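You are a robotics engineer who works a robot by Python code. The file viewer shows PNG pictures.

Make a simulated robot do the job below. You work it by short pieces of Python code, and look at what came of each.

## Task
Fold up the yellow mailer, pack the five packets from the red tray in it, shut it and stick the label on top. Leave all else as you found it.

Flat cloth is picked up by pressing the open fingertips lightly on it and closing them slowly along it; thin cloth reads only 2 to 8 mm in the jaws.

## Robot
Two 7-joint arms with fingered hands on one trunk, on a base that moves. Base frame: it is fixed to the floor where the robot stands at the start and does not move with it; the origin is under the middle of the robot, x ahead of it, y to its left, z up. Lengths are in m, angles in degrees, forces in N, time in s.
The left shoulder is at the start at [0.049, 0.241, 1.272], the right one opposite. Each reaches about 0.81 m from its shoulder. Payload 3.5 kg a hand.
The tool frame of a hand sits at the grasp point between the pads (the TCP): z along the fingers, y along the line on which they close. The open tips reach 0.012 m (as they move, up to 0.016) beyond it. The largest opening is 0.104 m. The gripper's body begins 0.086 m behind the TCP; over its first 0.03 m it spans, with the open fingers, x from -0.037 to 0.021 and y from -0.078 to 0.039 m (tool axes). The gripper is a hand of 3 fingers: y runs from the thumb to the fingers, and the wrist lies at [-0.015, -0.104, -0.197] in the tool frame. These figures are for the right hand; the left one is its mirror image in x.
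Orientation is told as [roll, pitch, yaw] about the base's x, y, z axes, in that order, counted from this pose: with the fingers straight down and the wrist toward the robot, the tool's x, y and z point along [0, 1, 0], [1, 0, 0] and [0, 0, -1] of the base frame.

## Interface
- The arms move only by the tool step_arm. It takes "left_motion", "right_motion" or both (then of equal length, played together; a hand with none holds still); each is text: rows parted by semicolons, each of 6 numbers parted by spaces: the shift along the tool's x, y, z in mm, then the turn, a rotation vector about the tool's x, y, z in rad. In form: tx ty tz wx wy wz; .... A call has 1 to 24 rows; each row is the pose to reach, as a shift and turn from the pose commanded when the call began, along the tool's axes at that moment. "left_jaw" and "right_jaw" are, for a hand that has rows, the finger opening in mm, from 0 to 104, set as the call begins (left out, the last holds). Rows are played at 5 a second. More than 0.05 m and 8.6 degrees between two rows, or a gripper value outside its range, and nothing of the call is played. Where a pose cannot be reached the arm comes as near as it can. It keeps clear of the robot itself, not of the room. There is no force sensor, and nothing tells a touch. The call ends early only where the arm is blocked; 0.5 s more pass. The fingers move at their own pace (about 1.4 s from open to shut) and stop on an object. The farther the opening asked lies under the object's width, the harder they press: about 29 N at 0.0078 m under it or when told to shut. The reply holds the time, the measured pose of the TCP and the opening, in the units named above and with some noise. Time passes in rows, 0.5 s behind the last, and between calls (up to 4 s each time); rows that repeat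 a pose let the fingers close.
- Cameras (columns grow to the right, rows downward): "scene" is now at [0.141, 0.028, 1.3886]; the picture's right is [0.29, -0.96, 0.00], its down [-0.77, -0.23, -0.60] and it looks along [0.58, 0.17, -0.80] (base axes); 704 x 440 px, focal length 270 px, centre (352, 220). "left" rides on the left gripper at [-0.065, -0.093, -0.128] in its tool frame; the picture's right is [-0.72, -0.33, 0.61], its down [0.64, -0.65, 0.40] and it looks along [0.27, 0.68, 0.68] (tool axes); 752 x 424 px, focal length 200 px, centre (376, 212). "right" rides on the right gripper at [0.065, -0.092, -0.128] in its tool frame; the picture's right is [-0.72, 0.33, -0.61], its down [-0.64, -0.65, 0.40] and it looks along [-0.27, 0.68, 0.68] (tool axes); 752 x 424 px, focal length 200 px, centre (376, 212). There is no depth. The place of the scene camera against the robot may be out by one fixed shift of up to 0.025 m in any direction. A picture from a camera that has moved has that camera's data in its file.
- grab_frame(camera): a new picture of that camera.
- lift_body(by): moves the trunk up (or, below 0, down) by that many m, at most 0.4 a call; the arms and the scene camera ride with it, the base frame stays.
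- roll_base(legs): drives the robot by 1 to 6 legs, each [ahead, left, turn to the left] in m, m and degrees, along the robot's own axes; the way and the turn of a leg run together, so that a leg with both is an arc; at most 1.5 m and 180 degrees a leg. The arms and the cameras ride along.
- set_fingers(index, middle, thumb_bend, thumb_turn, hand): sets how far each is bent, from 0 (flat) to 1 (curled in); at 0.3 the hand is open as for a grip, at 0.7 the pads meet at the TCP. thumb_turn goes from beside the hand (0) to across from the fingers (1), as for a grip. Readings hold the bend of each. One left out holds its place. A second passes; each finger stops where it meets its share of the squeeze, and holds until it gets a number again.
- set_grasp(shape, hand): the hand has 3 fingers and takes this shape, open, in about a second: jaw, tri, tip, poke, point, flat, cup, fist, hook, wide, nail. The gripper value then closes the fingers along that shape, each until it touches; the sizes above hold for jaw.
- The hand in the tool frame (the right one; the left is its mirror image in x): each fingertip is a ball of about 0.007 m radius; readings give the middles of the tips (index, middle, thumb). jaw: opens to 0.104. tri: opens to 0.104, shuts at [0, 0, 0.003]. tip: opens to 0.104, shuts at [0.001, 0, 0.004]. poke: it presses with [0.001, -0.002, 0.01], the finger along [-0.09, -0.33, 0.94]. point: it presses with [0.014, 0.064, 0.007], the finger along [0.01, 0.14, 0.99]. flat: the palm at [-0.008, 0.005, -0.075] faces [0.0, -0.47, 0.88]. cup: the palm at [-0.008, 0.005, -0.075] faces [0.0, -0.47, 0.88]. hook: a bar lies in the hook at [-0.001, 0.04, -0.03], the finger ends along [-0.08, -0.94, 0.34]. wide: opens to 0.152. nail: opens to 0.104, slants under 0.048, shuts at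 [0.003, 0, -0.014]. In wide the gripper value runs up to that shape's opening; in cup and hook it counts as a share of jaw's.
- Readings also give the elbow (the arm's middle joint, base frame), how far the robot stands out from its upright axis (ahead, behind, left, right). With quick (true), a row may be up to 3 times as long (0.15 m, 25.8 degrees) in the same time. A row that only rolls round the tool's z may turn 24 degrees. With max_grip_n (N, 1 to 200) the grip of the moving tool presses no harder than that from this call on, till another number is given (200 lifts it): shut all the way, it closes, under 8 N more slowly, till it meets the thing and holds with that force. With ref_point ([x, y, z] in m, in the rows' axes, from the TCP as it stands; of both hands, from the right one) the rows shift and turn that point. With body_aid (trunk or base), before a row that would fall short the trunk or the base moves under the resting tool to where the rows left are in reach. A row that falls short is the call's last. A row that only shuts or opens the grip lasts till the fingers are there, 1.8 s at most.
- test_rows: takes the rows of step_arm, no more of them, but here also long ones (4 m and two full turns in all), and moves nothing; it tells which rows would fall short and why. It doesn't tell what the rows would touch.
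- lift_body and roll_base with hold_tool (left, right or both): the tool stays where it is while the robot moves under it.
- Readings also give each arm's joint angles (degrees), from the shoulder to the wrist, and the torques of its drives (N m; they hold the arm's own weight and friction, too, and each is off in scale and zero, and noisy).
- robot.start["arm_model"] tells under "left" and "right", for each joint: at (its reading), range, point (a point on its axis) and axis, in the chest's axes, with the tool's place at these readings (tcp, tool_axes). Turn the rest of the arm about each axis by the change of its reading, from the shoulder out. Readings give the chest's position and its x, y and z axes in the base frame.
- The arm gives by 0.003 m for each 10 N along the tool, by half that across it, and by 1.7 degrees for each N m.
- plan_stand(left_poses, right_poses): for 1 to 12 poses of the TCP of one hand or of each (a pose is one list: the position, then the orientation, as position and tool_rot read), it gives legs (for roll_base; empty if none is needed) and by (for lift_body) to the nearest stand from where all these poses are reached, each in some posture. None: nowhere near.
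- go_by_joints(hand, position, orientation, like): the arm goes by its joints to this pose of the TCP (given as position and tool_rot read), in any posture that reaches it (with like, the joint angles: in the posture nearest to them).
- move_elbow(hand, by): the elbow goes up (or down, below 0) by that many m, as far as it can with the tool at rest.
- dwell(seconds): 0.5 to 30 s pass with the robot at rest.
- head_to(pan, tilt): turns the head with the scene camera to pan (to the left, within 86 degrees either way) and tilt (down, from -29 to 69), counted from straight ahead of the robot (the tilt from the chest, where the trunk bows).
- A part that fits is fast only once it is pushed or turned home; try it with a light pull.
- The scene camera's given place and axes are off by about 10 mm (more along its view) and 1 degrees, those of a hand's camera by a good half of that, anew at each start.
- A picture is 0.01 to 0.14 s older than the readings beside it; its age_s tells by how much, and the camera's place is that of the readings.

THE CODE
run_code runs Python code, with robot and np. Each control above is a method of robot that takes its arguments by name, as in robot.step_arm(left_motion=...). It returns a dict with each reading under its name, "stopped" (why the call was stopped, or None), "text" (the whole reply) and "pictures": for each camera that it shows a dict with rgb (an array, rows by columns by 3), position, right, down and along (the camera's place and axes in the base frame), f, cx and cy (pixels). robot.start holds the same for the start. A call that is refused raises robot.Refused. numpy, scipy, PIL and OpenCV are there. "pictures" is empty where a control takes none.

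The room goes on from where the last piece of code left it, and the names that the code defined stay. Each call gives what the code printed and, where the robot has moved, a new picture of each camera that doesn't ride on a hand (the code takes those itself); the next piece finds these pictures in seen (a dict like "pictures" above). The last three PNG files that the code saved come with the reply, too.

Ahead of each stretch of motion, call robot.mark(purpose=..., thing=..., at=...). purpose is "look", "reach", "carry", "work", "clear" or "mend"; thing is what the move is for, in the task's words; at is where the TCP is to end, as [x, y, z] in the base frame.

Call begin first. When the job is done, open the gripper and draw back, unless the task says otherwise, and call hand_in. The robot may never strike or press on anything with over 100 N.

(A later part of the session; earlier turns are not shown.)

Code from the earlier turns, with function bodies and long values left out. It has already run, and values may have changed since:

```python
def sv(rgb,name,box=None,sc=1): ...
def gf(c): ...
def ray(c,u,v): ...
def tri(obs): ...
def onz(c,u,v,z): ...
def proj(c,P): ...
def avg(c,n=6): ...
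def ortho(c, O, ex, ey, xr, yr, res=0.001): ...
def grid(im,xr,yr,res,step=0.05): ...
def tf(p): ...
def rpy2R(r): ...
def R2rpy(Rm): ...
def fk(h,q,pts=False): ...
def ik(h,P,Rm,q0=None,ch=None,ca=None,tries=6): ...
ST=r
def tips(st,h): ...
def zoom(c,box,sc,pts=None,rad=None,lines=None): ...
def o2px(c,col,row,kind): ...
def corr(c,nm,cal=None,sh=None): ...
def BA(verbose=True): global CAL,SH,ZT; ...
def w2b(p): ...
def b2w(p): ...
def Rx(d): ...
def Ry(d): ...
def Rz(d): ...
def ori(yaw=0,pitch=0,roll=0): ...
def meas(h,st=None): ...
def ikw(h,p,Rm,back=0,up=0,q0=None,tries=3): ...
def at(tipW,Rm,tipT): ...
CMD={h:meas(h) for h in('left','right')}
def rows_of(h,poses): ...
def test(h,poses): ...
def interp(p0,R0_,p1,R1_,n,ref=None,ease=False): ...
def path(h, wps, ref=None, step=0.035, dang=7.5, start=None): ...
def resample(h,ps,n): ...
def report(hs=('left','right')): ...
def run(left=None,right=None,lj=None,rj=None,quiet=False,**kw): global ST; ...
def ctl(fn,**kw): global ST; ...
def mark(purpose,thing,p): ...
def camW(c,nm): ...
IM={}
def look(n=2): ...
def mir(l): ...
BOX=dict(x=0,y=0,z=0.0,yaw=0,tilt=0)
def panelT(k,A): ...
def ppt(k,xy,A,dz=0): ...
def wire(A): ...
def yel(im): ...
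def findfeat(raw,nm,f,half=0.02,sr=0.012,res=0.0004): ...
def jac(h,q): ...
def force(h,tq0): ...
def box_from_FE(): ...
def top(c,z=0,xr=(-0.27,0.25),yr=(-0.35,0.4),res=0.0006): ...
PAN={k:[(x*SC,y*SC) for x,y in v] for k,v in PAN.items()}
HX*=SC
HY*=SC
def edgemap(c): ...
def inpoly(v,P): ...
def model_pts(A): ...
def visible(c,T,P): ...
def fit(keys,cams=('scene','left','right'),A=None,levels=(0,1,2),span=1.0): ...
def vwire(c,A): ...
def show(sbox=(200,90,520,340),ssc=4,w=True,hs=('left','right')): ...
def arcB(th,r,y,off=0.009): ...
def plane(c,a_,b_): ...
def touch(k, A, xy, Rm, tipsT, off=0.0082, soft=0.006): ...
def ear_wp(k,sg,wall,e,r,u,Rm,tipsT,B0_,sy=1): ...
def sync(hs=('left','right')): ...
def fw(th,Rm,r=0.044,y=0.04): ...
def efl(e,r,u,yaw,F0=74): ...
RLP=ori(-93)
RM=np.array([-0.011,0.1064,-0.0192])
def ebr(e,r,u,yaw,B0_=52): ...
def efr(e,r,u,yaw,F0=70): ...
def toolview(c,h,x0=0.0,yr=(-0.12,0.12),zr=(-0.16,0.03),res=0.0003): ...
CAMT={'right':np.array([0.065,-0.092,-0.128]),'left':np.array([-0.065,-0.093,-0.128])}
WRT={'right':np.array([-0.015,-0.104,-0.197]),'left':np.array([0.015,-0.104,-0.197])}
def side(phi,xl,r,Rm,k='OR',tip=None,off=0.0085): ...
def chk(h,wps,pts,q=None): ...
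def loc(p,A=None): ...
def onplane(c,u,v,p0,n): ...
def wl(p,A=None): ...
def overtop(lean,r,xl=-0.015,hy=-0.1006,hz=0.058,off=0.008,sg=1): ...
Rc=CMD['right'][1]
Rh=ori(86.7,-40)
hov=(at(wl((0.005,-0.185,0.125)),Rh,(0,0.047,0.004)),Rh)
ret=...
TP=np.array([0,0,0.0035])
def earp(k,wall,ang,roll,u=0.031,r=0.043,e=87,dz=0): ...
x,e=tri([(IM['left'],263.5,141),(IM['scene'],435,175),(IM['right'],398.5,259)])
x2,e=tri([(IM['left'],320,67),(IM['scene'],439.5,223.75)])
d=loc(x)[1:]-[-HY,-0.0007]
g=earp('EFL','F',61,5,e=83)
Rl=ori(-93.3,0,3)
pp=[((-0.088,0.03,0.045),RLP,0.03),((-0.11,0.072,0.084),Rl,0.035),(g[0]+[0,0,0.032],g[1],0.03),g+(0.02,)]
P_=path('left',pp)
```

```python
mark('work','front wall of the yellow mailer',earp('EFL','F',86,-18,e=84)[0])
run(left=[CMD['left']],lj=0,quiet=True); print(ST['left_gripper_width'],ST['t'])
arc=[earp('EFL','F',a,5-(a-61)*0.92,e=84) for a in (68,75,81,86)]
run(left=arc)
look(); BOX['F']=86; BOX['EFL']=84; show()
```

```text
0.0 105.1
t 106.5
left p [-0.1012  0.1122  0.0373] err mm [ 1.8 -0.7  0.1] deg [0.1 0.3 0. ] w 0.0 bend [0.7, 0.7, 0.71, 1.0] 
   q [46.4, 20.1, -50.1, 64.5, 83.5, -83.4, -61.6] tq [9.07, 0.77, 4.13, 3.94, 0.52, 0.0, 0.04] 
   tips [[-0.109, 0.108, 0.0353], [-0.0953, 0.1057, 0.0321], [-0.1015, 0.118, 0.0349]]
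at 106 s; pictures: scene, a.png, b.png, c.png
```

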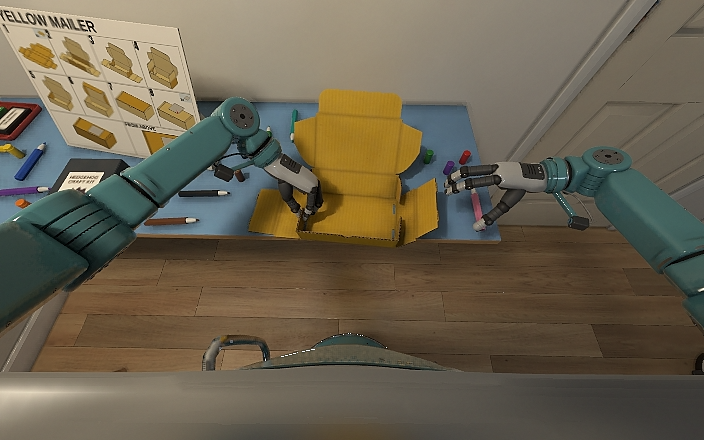

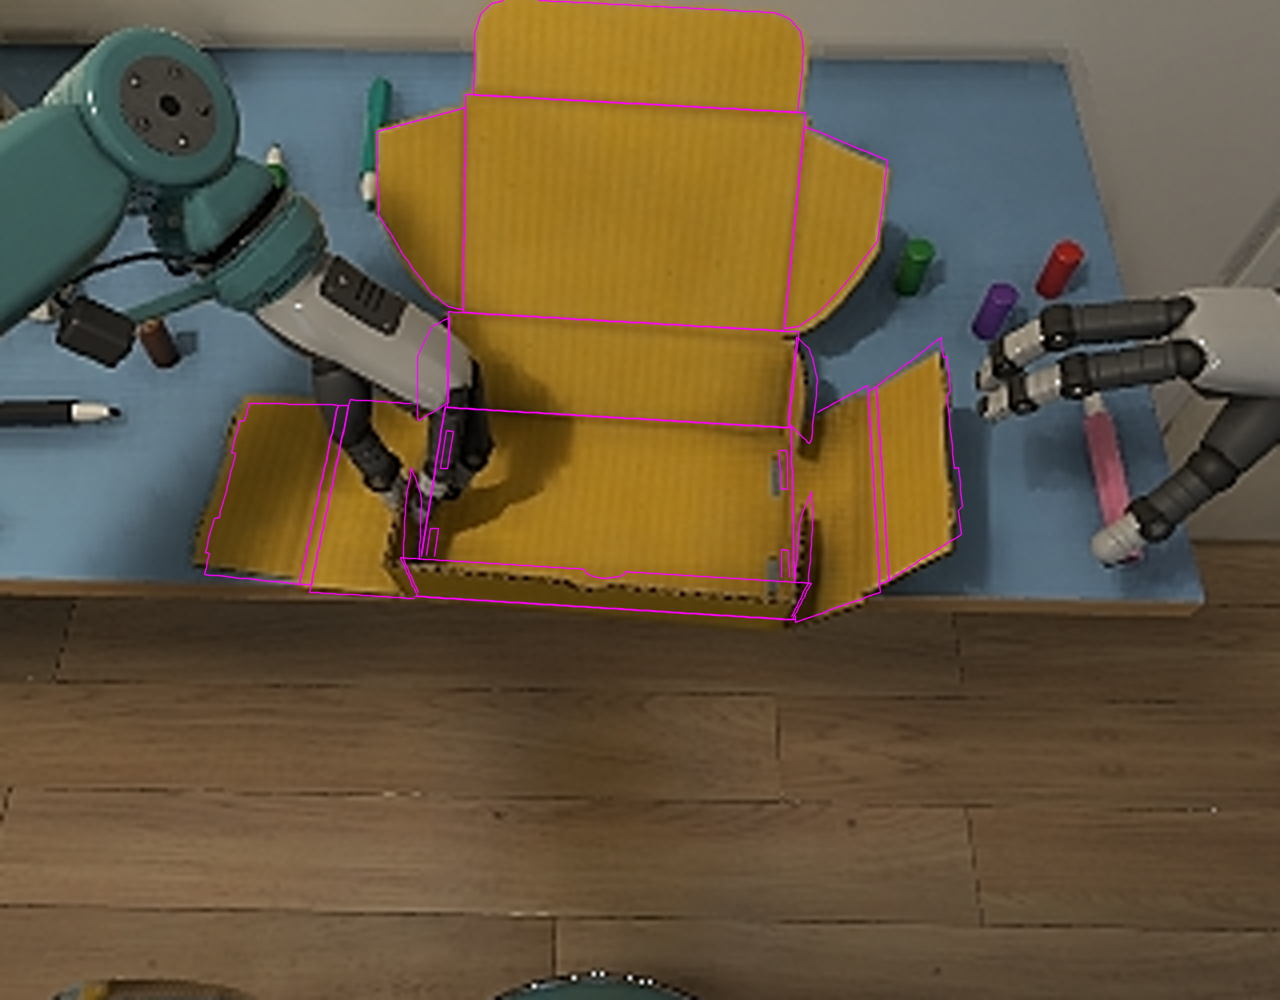

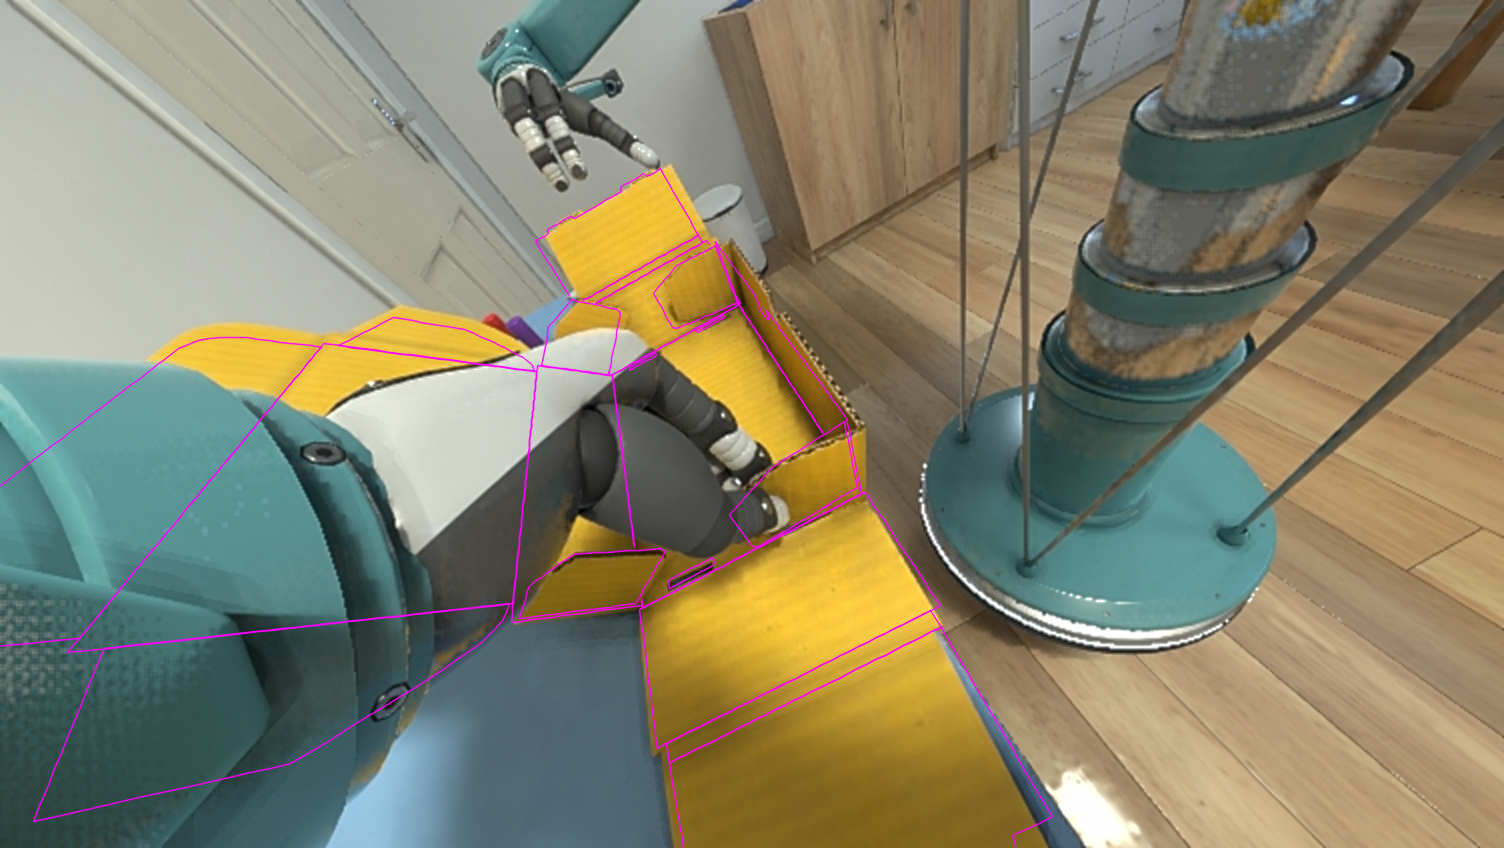

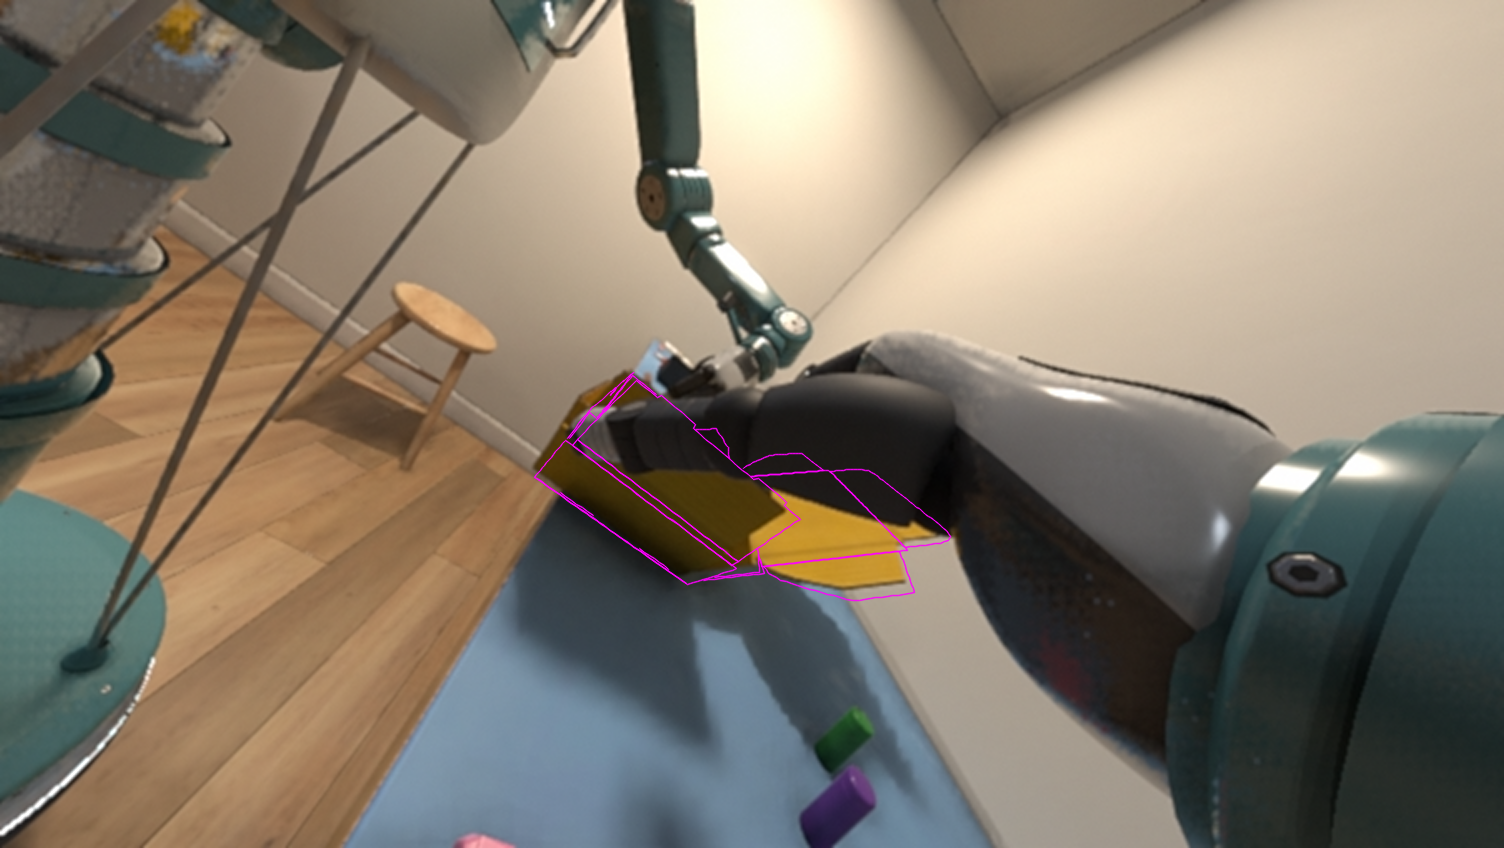

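```python
print(ST['right_fingertips'],ST['right_bend'],ST['left_fingertips'])
BOX.update(x=-0.09,y=0.007,yaw=-4.8,F=83)
fit(['x','y','yaw','F','B','OR','EBL'],levels=(1,2)); show()
```

```text
[[0.0055, 0.0458, 0.0051], [-0.0104, 0.047, 0.0042], [0.0627, -0.0168, -0.0114]] [0.4, 0.4, 0.33, 0.41] [[-0.0065, 0.0047, 0.0043], [0.0076, 0.0062, 0.003], [0.0001, -0.0057, 0.0025]]
{'x': -0.0895, 'y': 0.008, 'z': 0.0, 'yaw': -4.8, 'tilt': 0.0, 'B': 46.5, 'lid': 0.0, 'DL': 11.0, 'DR': -1.5, 'EBL': 86.0, 'EBR': 85.0, 'F': 81.5, 'EFL': 84.0, 'EFR': 85.0, 'OR': 49.75, 'SR': 7.0, 'IR': 7.0}
at 106 s; pictures: a.png, b.png, c.png
```

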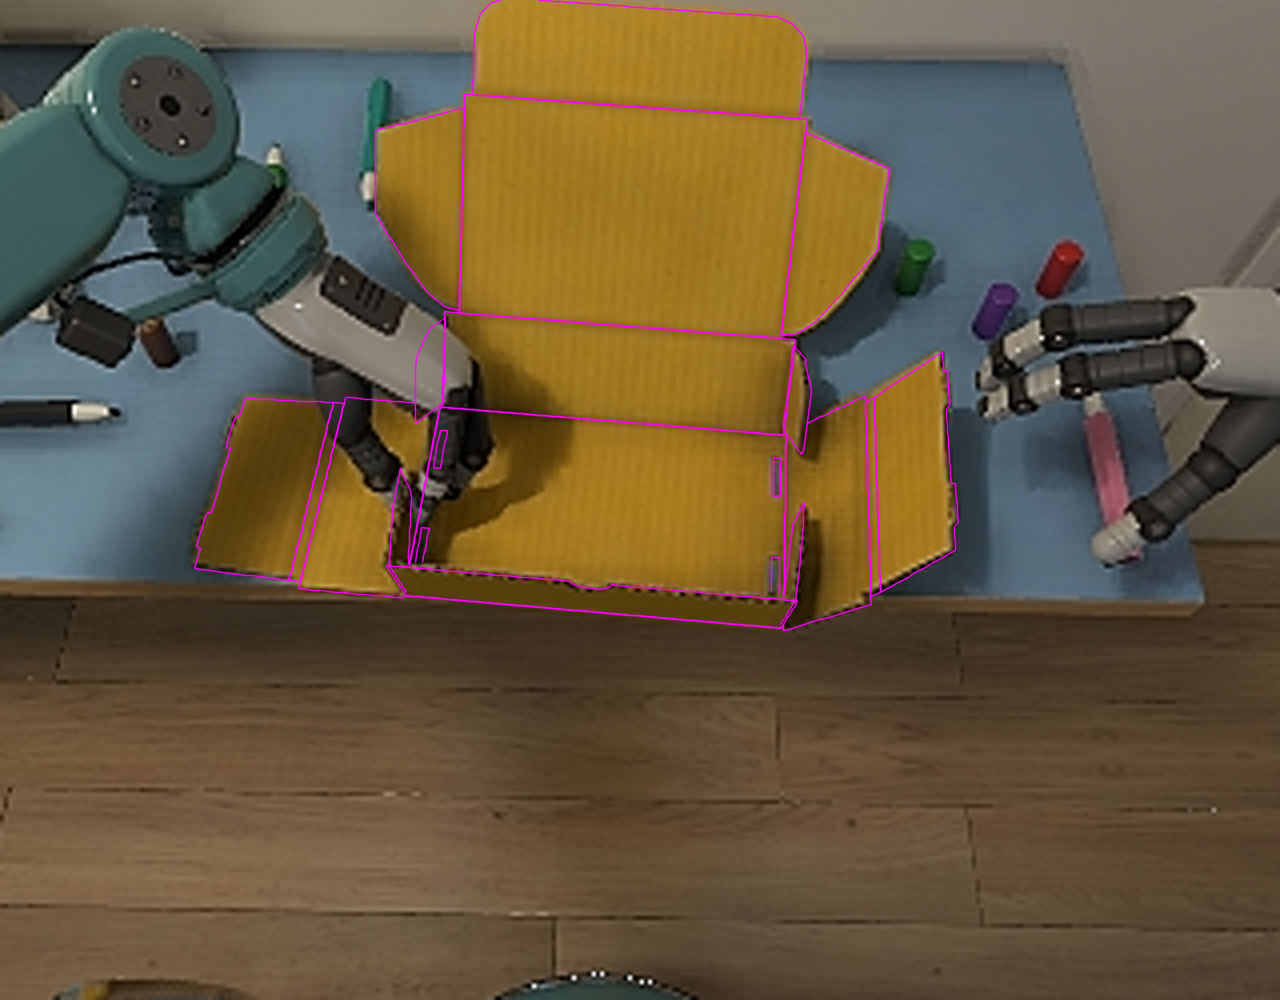

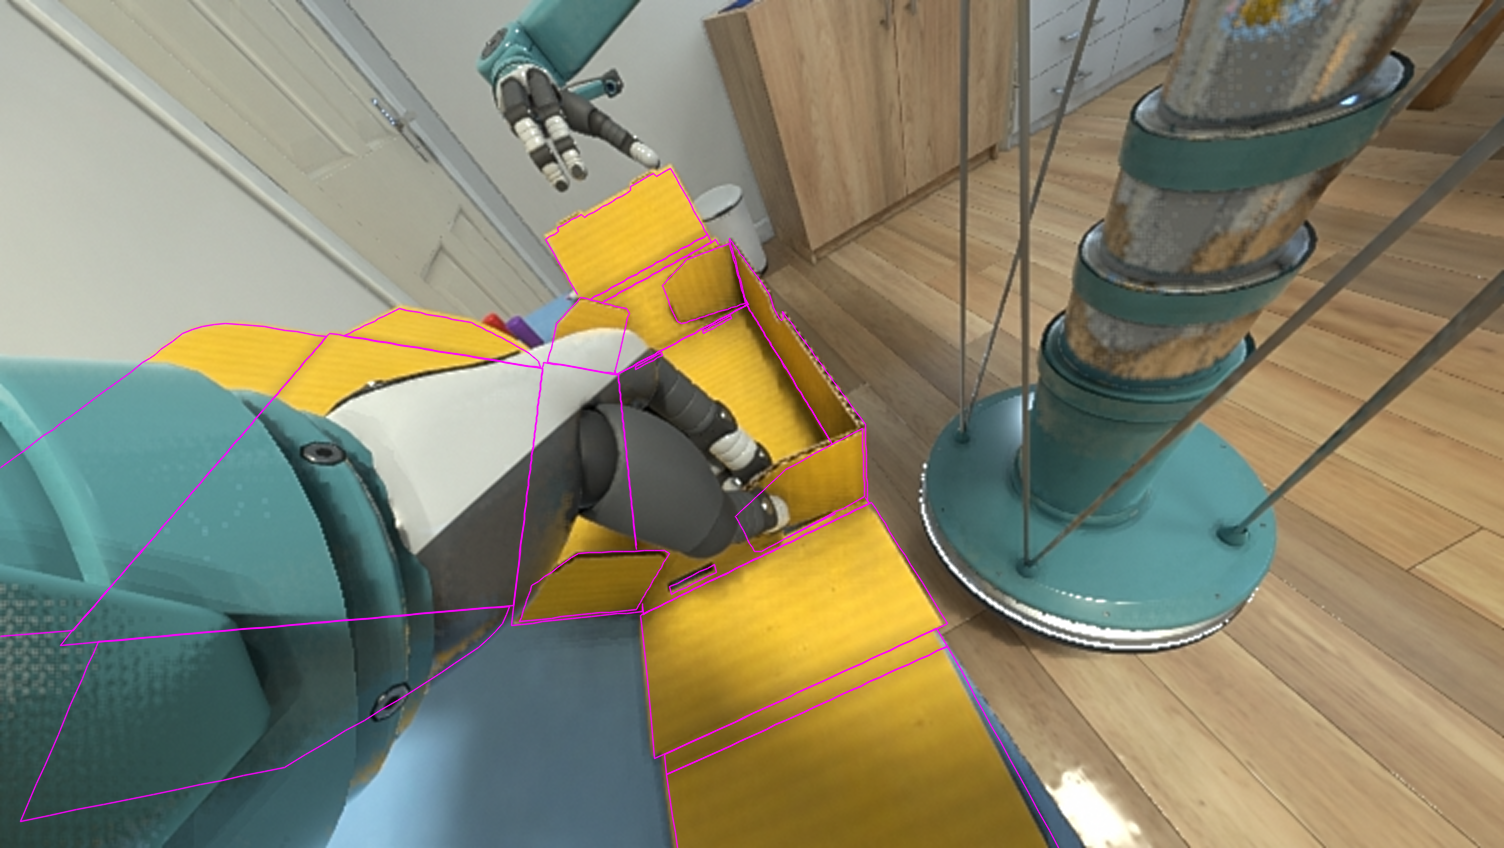

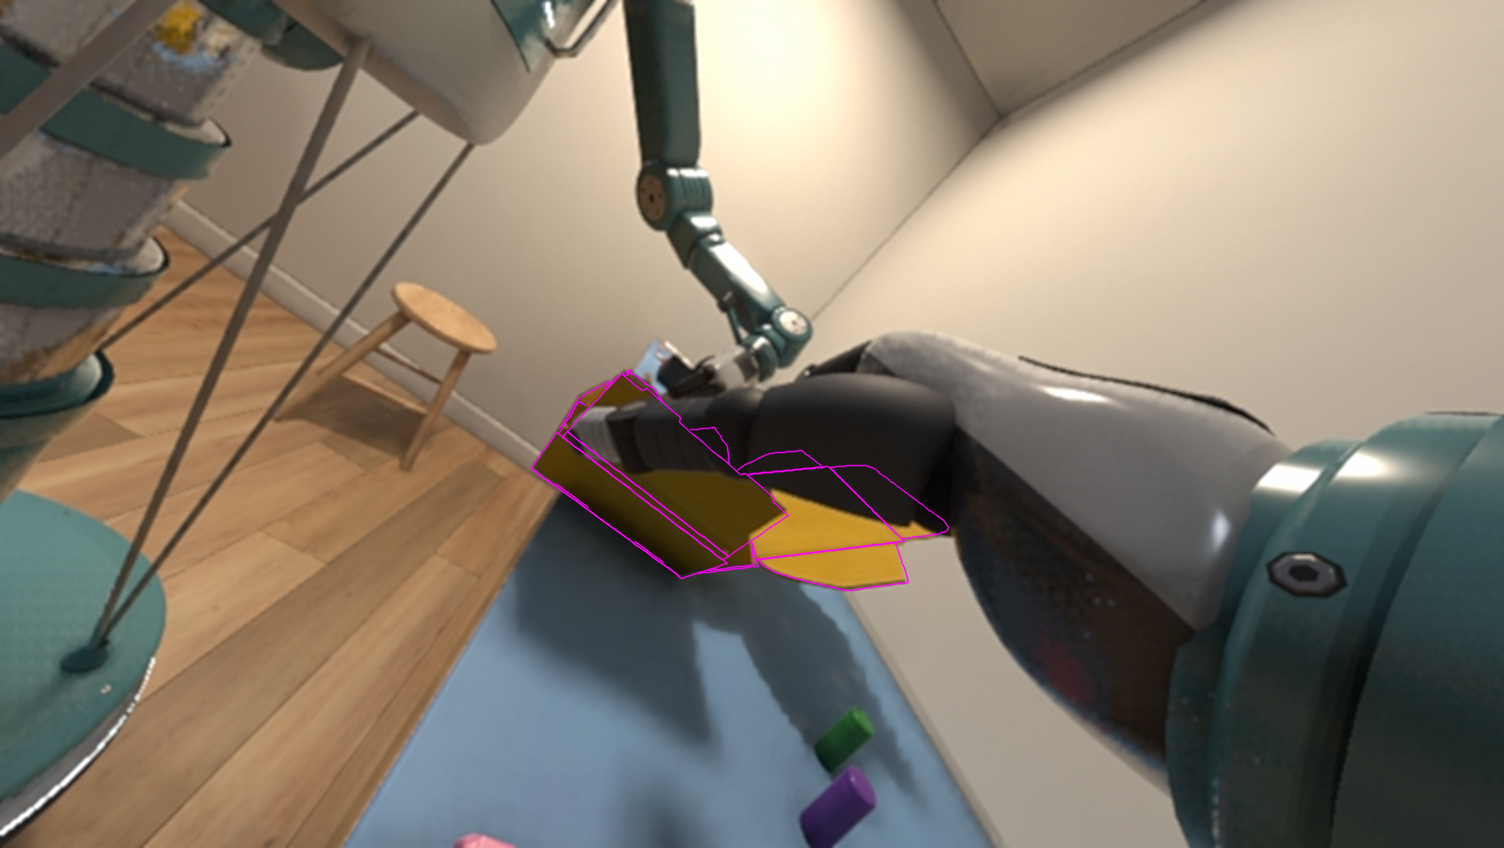

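```python
BOX['B']=46
g=earp('EBL','B',46,-6,u=0.03,r=0.042,e=86)
PL=[CMD['left']]+path('left',[g],step=0.018)
Rh=ori(90+BOX['yaw'],-40)
pre=(at(wl((0.008,-0.2,0.095)),Rh,(0,0.029,0.002)),Rh)
PR=[CMD['right']]+resample('right',path('right',[pre]),len(PL)-1)
mark('reach','rear left ear of the yellow mailer',g[0])
run(left=PL,right=PR,lj=34,rj=44)
print(ST['right_fingertips'])
look(); BOX['F']=74; fit(['x','y','yaw','F','B'],levels=(1,2)); show()
```

```text
t 109.9
left p [-0.0233  0.1108  0.0535] err mm [ 2.5  0.5 -0.6] deg [0.1 0.2 0.1] w 0.0342 bend [0.57, 0.57, 0.57, 1.0] 
   q [53.9, 15.3, -48.7, 52.7, 80.5, -79.3, -73.7] tq [9.92, 0.65, 4.21, 3.94, 0.67, 0.05, 0.06] 
   tips [[-0.0313, 0.0873, 0.0502], [-0.0152, 0.0854, 0.0484], [-0.0211, 0.1361, 0.0503]]
right p [-0.1015 -0.2161  0.0782] err mm [-1.2 -0.7  0.3] deg [-0.1  0.2  0.2] w 0.0438 bend [0.53, 0.53, 0.54, 1.0] 
   q [25.1, 41.0, -28.6, 65.7, 127.0, -78.4, -104.0] tq [9.54, 5.23, 3.27, 3.86, 0.82, -0.25, 0.08] 
   tips [[-0.1054, -0.1908, 0.0935], [-0.088, -0.1918, 0.0934], [-0.1035, -0.237, 0.0566]]
[[0.006, 0.0289, 0.0043], [-0.0114, 0.0292, 0.0045], [0.0003, -0.0299, 0.0031]]
{'x': -0.0875, 'y': 0.0065, 'z': 0.0, 'yaw': -5.15, 'tilt': 0.0, 'B': 46.0, 'lid': 0.0, 'DL': 11.0, 'DR': -1.5, 'EBL': 86.0, 'EBR': 85.0, 'F': 74.0, 'EFL': 84.0, 'EFR': 85.0, 'OR': 49.75, 'SR': 7.0, 'IR': 7.0}
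at 110 s; pictures: scene, a.png, b.png, c.png
```

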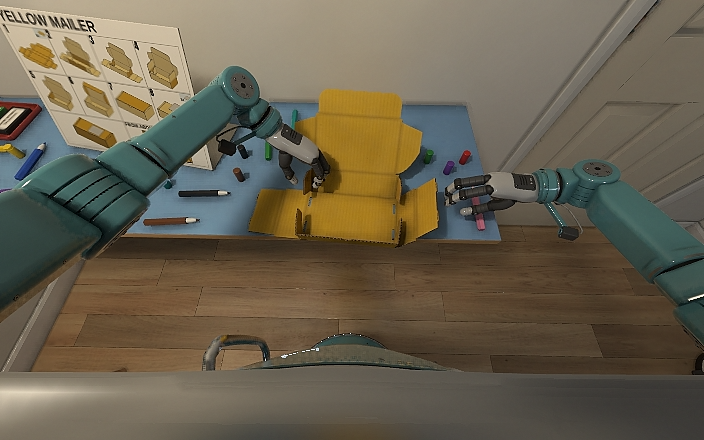

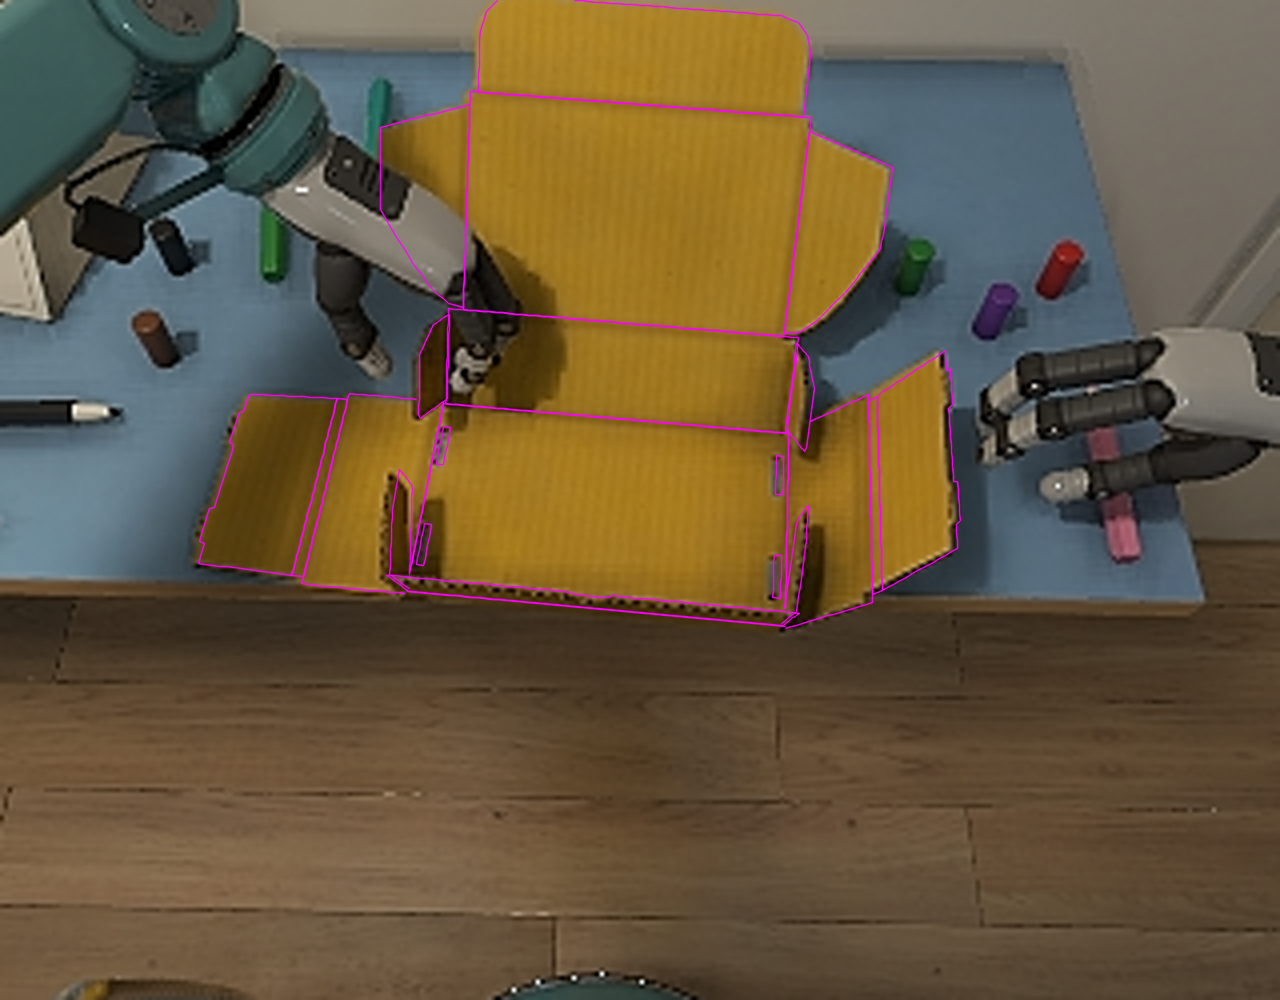

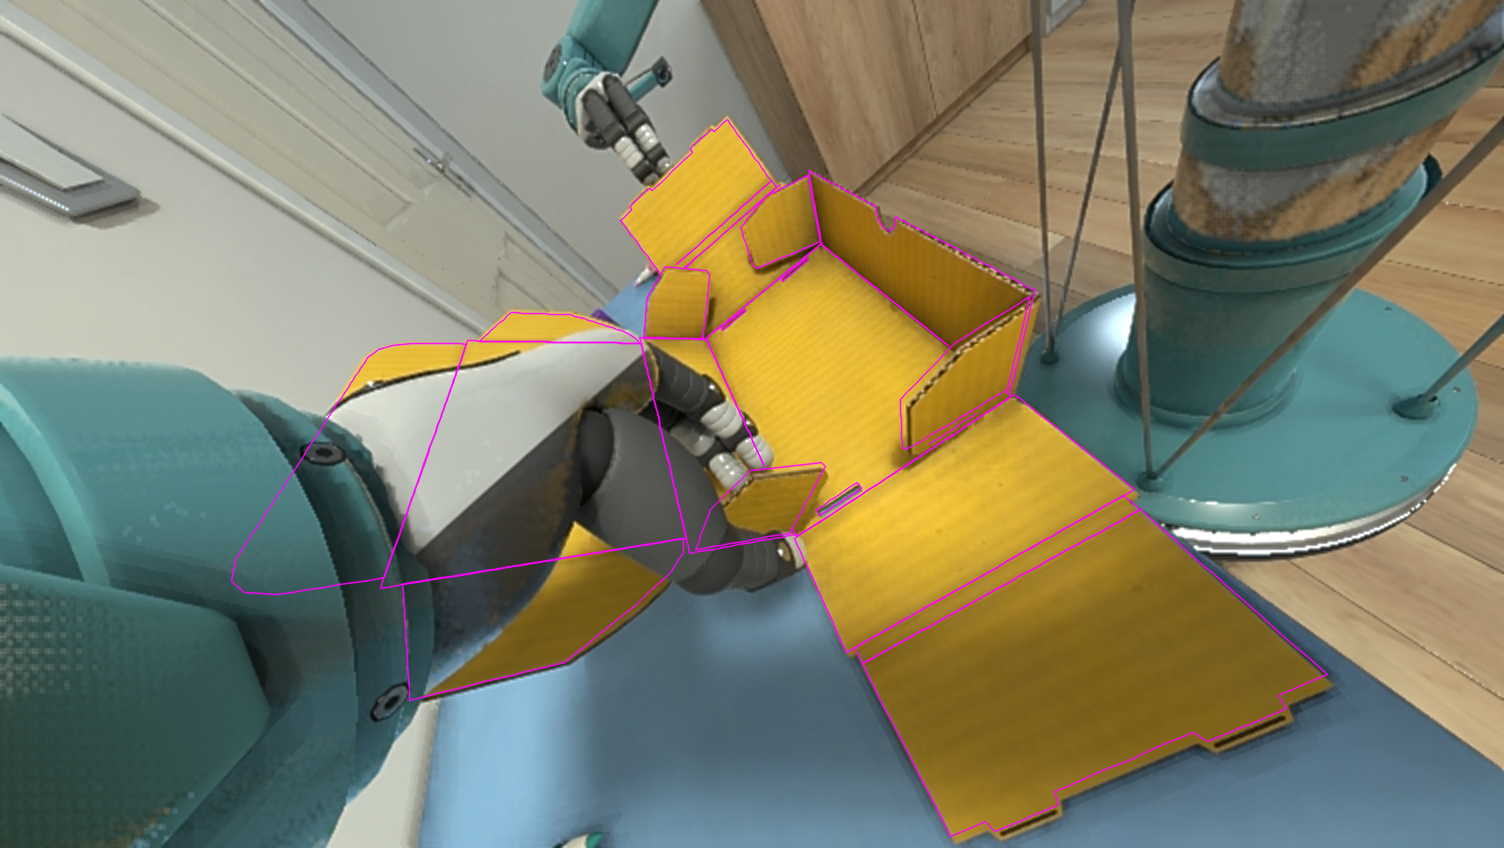

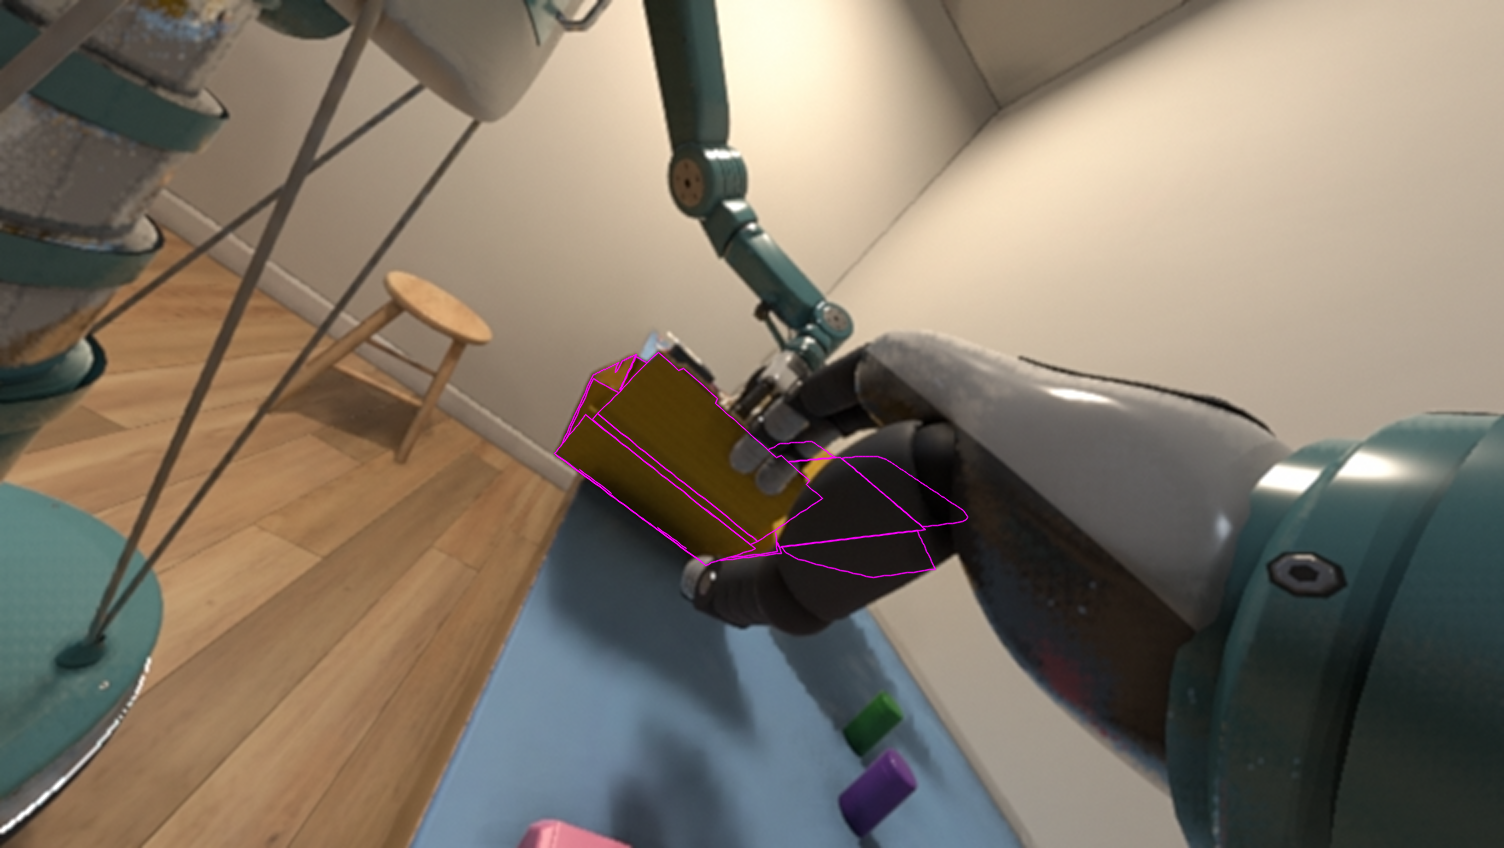

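```python
BOX.update(x=-0.0885,y=0.007,yaw=-5.1,F=73)
arc=[earp('EBL','B',a,-6+(a-46)*0.9,u=0.03,r=0.042,e=87,dz=-0.0025*(a-46)/47) for a in (53,61,69,77,85,93)]
mark('work','back wall of the yellow mailer',arc[-1][0])
run(left=[CMD['left']]+arc,lj=0)
look(); BOX.update(B=89,EBL=87); fit(['B','x','y','yaw','F'],levels=(0,1,2),span=0.7); show(sbox=(200,20,520,290))
```

```text
t 113.0
left p [-0.0581  0.1122  0.0314] err mm [2.7 0.8 3.3] deg [ 0.1 -0.3 -0.1] w 0.0002 bend [0.7, 0.7, 0.7, 1.0] 
   q [25.5, 35.3, -49.0, 99.3, 54.1, -38.8, -71.4] tq [5.36, 2.85, 4.07, 2.77, 0.14, 0.25, 0.05] 
   tips [[-0.0612, 0.1069, 0.0247], [-0.049, 0.1039, 0.0342], [-0.0568, 0.1174, 0.0299]]
{'x': -0.0881, 'y': 0.0084, 'z': 0.0, 'yaw': -5.275, 'tilt': 0.0, 'B': 89.6, 'lid': 0.0, 'DL': 11.0, 'DR': -1.5, 'EBL': 87.0, 'EBR': 85.0, 'F': 73.75, 'EFL': 84.0, 'EFR': 85.0, 'OR': 49.75, 'SR': 7.0, 'IR': 7.0}
at 113 s; pictures: scene, a.png, b.png, c.png
```

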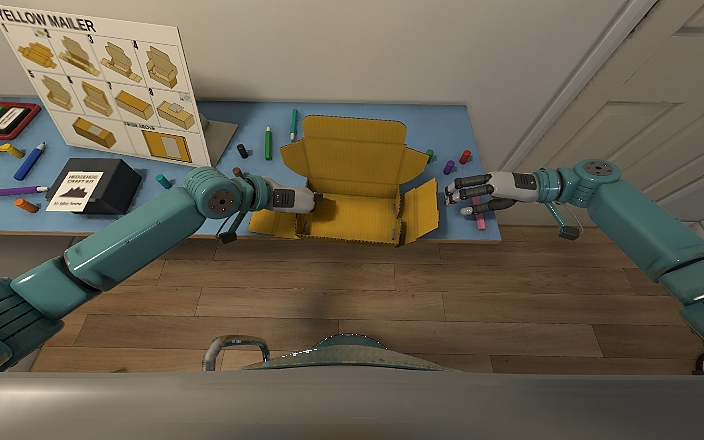

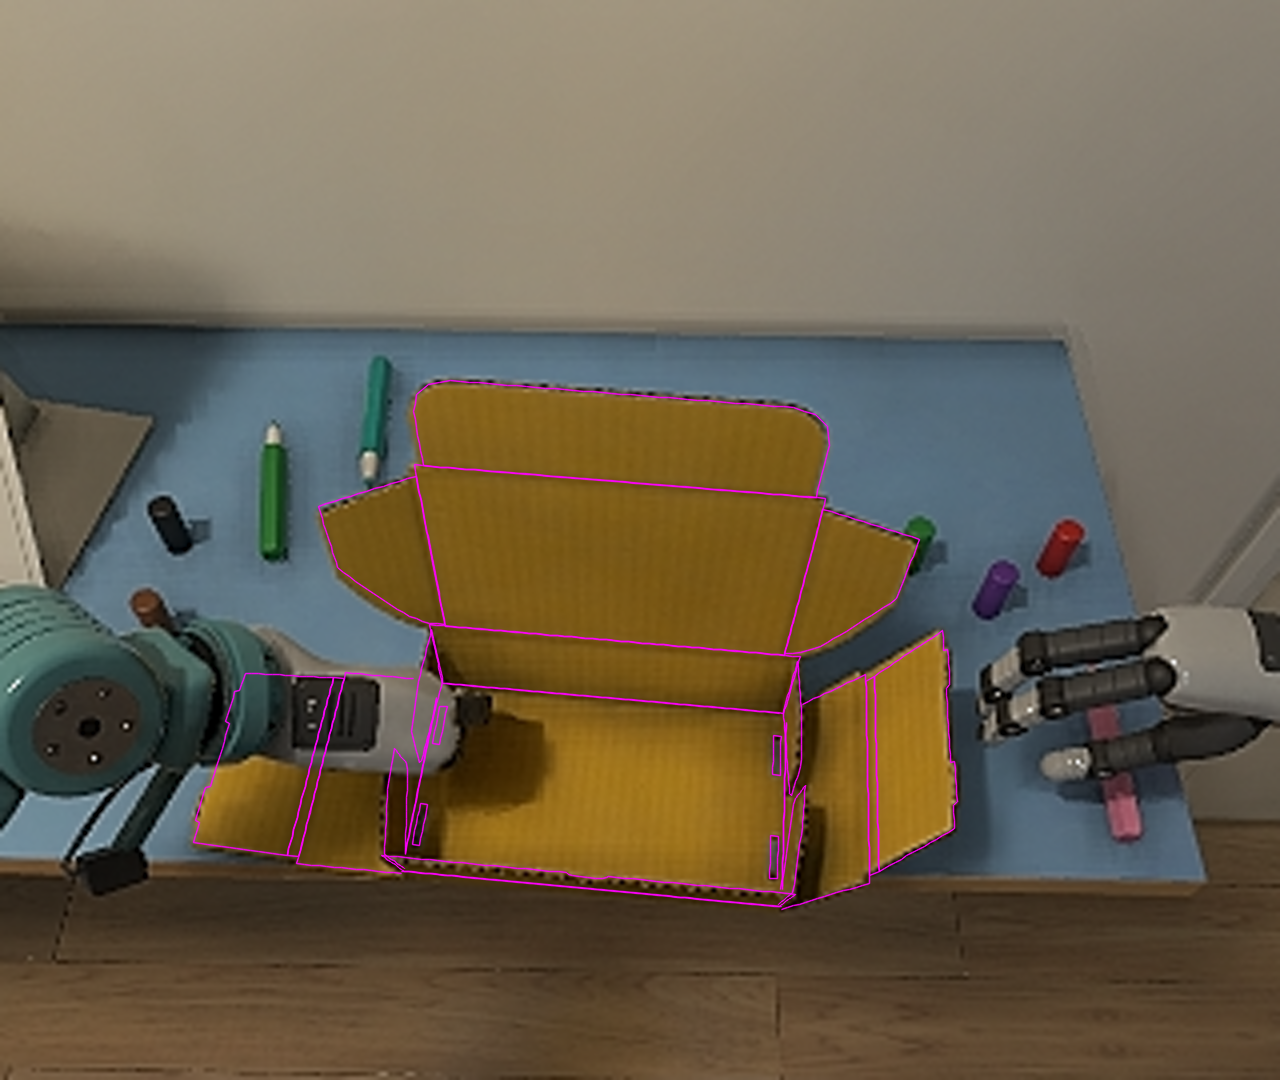

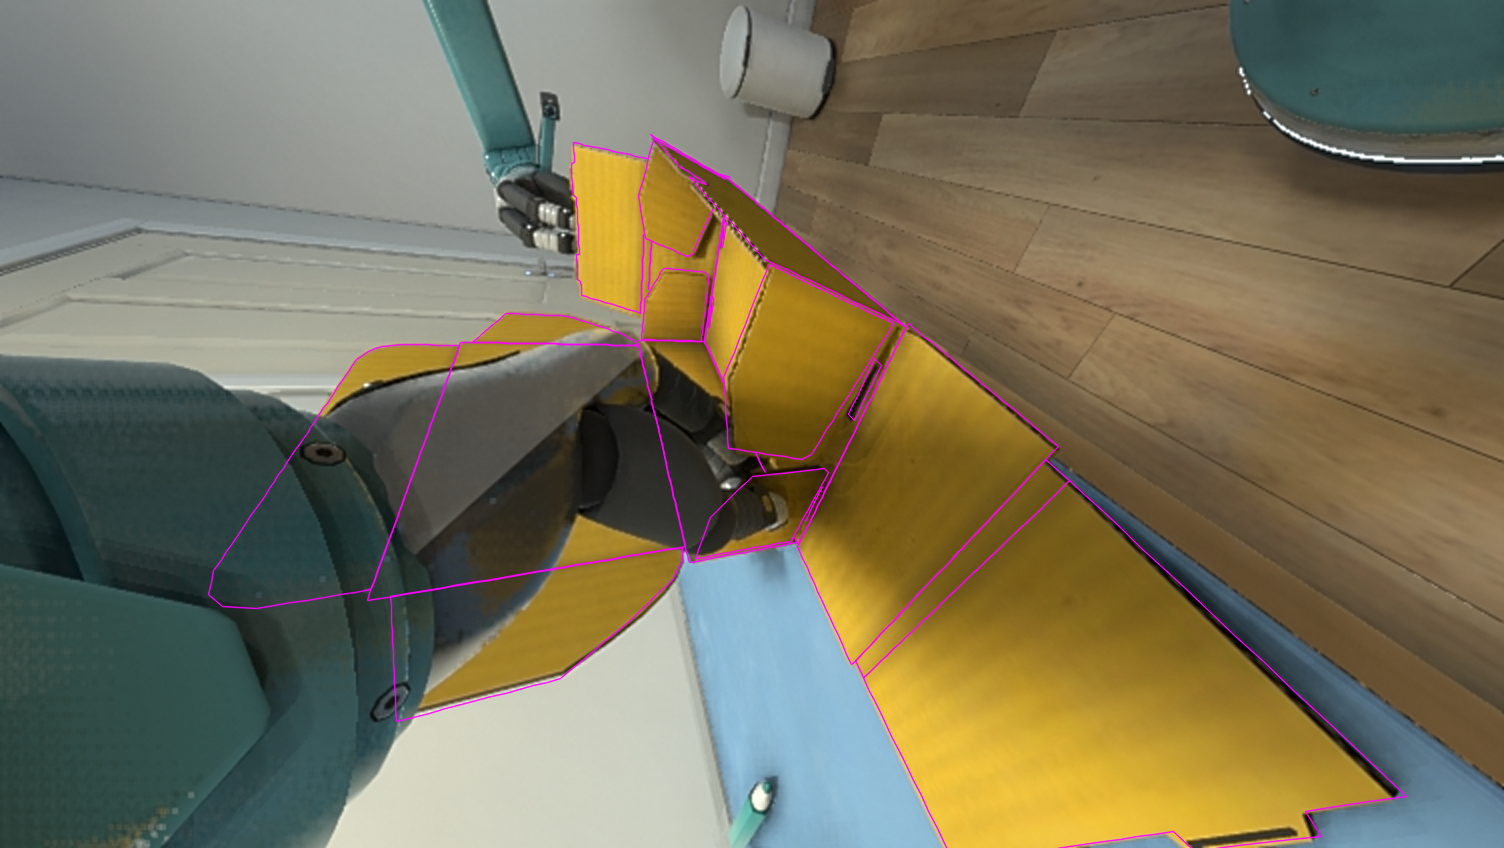

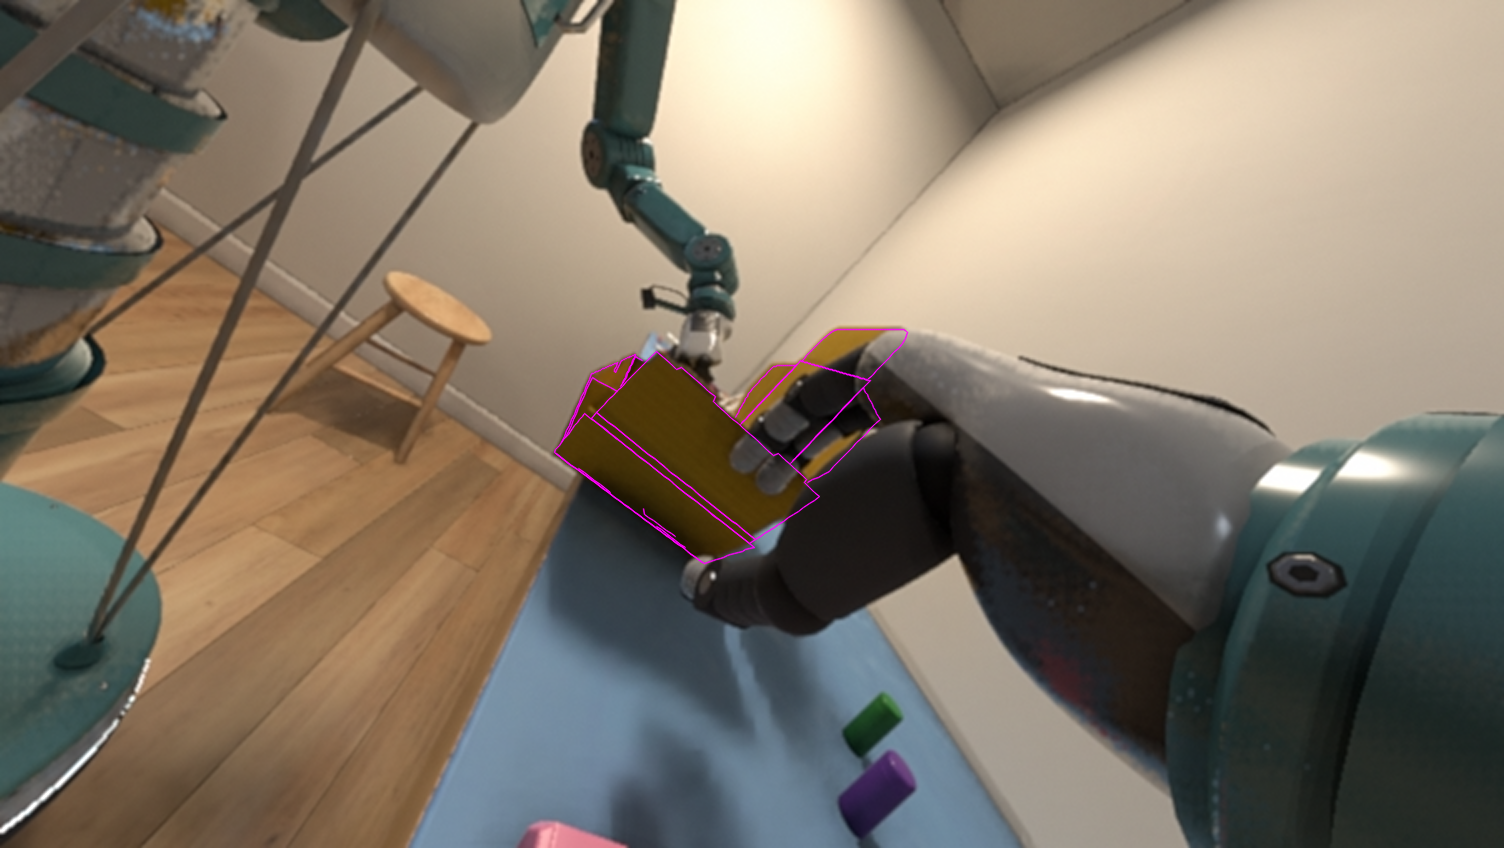

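```python
FTIP=np.array([-0.0027,0.029,0.0044]);TTIP=np.array([0.0003,-0.030,0.003])
def irp(phi,l,r,off=0.008):
    a=np.radians(phi);H1=np.array([-HY-0.0593*np.cos(a),-0.0007+0.0593*np.sin(a)])
    dr=lambda t:np.array([-np.cos(np.radians(t)),np.sin(np.radians(t))])
    H2=H1+0.0066*dr(phi+l/2);d=dr(phi+l);n=np.array([-d[1],d[0]])
    return H2+r*d+off*n
def rollp(yz,pitch,ref,xl=0.008):
    Rm=ori(90+BOX['yaw'],pitch);return (at(wl((xl,yz[0],yz[1])),Rm,(0,ref[1],ref[2])),Rm)
rl=[rollp(irp(*a),p,FTIP) for a,p in (((47,13,0.036),-40),((60,16,0.036),-40),((75,20,0.036),-40),((90,25,0.037),-40),((91,45,0.038),-38),((91,66,0.038),-34),((91,87,0.036),-29))]
q=None
for w in rl:
    e,q=ikw('right',*w,q0=q);print(loc(w[0]+w[1]@FTIP).round(4),loc(w[0]+w[1]@TTIP).round(4),round(e,1),q.round(0))
mark('work','right inner wall of the yellow mailer',rl[-1][0])
PR=path('right',rl,step=0.018)
lp=(CMD['left'][0]+[0,0,-0.002],CMD['left'][1])
run(left=[lp]*len(PR),right=PR)
look(); BOX.update(OR=91,SR=42,IR=42,EBR=90,EFR=95); show(sbox=(260,90,500,270),ssc=6)
print([loc(p).round(4) for p in b2w(tips(ST,'right'))])
```

```text
[ 0.0107 -0.1761  0.0752] [ 0.0077 -0.2222  0.0383] 0.0 [  25.   39.  -32.   65.  127.  -75. -105.]
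[ 0.0107 -0.1554  0.0898] [ 0.0077 -0.2015  0.0529] 0.0 [  25.   39.  -32.   71.  126.  -71. -101.]
[ 0.0107 -0.1276  0.0997] [ 0.0077 -0.1737  0.0629] 0.0 [ 25.  38. -33.  75. 125. -67. -98.]
[ 0.0107 -0.097   0.102 ] [ 0.0077 -0.1431  0.0651] 0.0 [ 26.  36. -35.  78. 122. -63. -95.]
[ 0.0107 -0.0814  0.0968] [ 0.0077 -0.1287  0.0616] 0.0 [ 27.  35. -37.  79. 119. -61. -92.]
[ 0.0107 -0.0702  0.0863] [ 0.0077 -0.1199  0.0544] 0.0 [ 29.  35. -40.  80. 115. -58. -88.]
[ 0.0107 -0.0655  0.0725] [ 0.0077 -0.1177  0.0452] 0.0 [ 31.  35. -44.  81. 109. -55. -83.]
t 115.7
left p [-0.0582  0.1117  0.0295] err mm [2.6 0.2 3.4] deg [ 0.1 -0.7  0.2] w 0.0002 bend [0.7, 0.7, 0.7, 1.0] 
   q [25.5, 35.2, -49.0, 98.8, 54.1, -38.5, -71.7] tq [4.34, 2.4, 2.46, 3.33, 0.41, -0.11, 0.18] 
   tips [[-0.0614, 0.1055, 0.0227], [-0.0502, 0.105, 0.0317], [-0.0563, 0.1171, 0.026]]
right p [-0.0873 -0.0865  0.065 ] err mm [ 1.4 -1.6  2.7] deg [ 0.1 -0.2 -0.2] w 0.044 bend [0.52, 0.54, 0.54, 1.0] 
   q [30.4, 34.8, -43.0, 81.5, 109.4, -55.5, -83.4] tq [8.92, 2.4, 2.0, 4.17, 0.19, 0.24, 0.14] 
   tips [[-0.091, -0.057, 0.0749], [-0.0734, -0.0608, 0.076], [-0.0899, -0.111, 0.0477]]
[array([ 0.0031, -0.0654,  0.0749]), array([ 0.021 , -0.0675,  0.076 ]), array([ 0.0092, -0.1191,  0.0477])]
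at 116 s; pictures: scene, a.png, b.png, c.png
```

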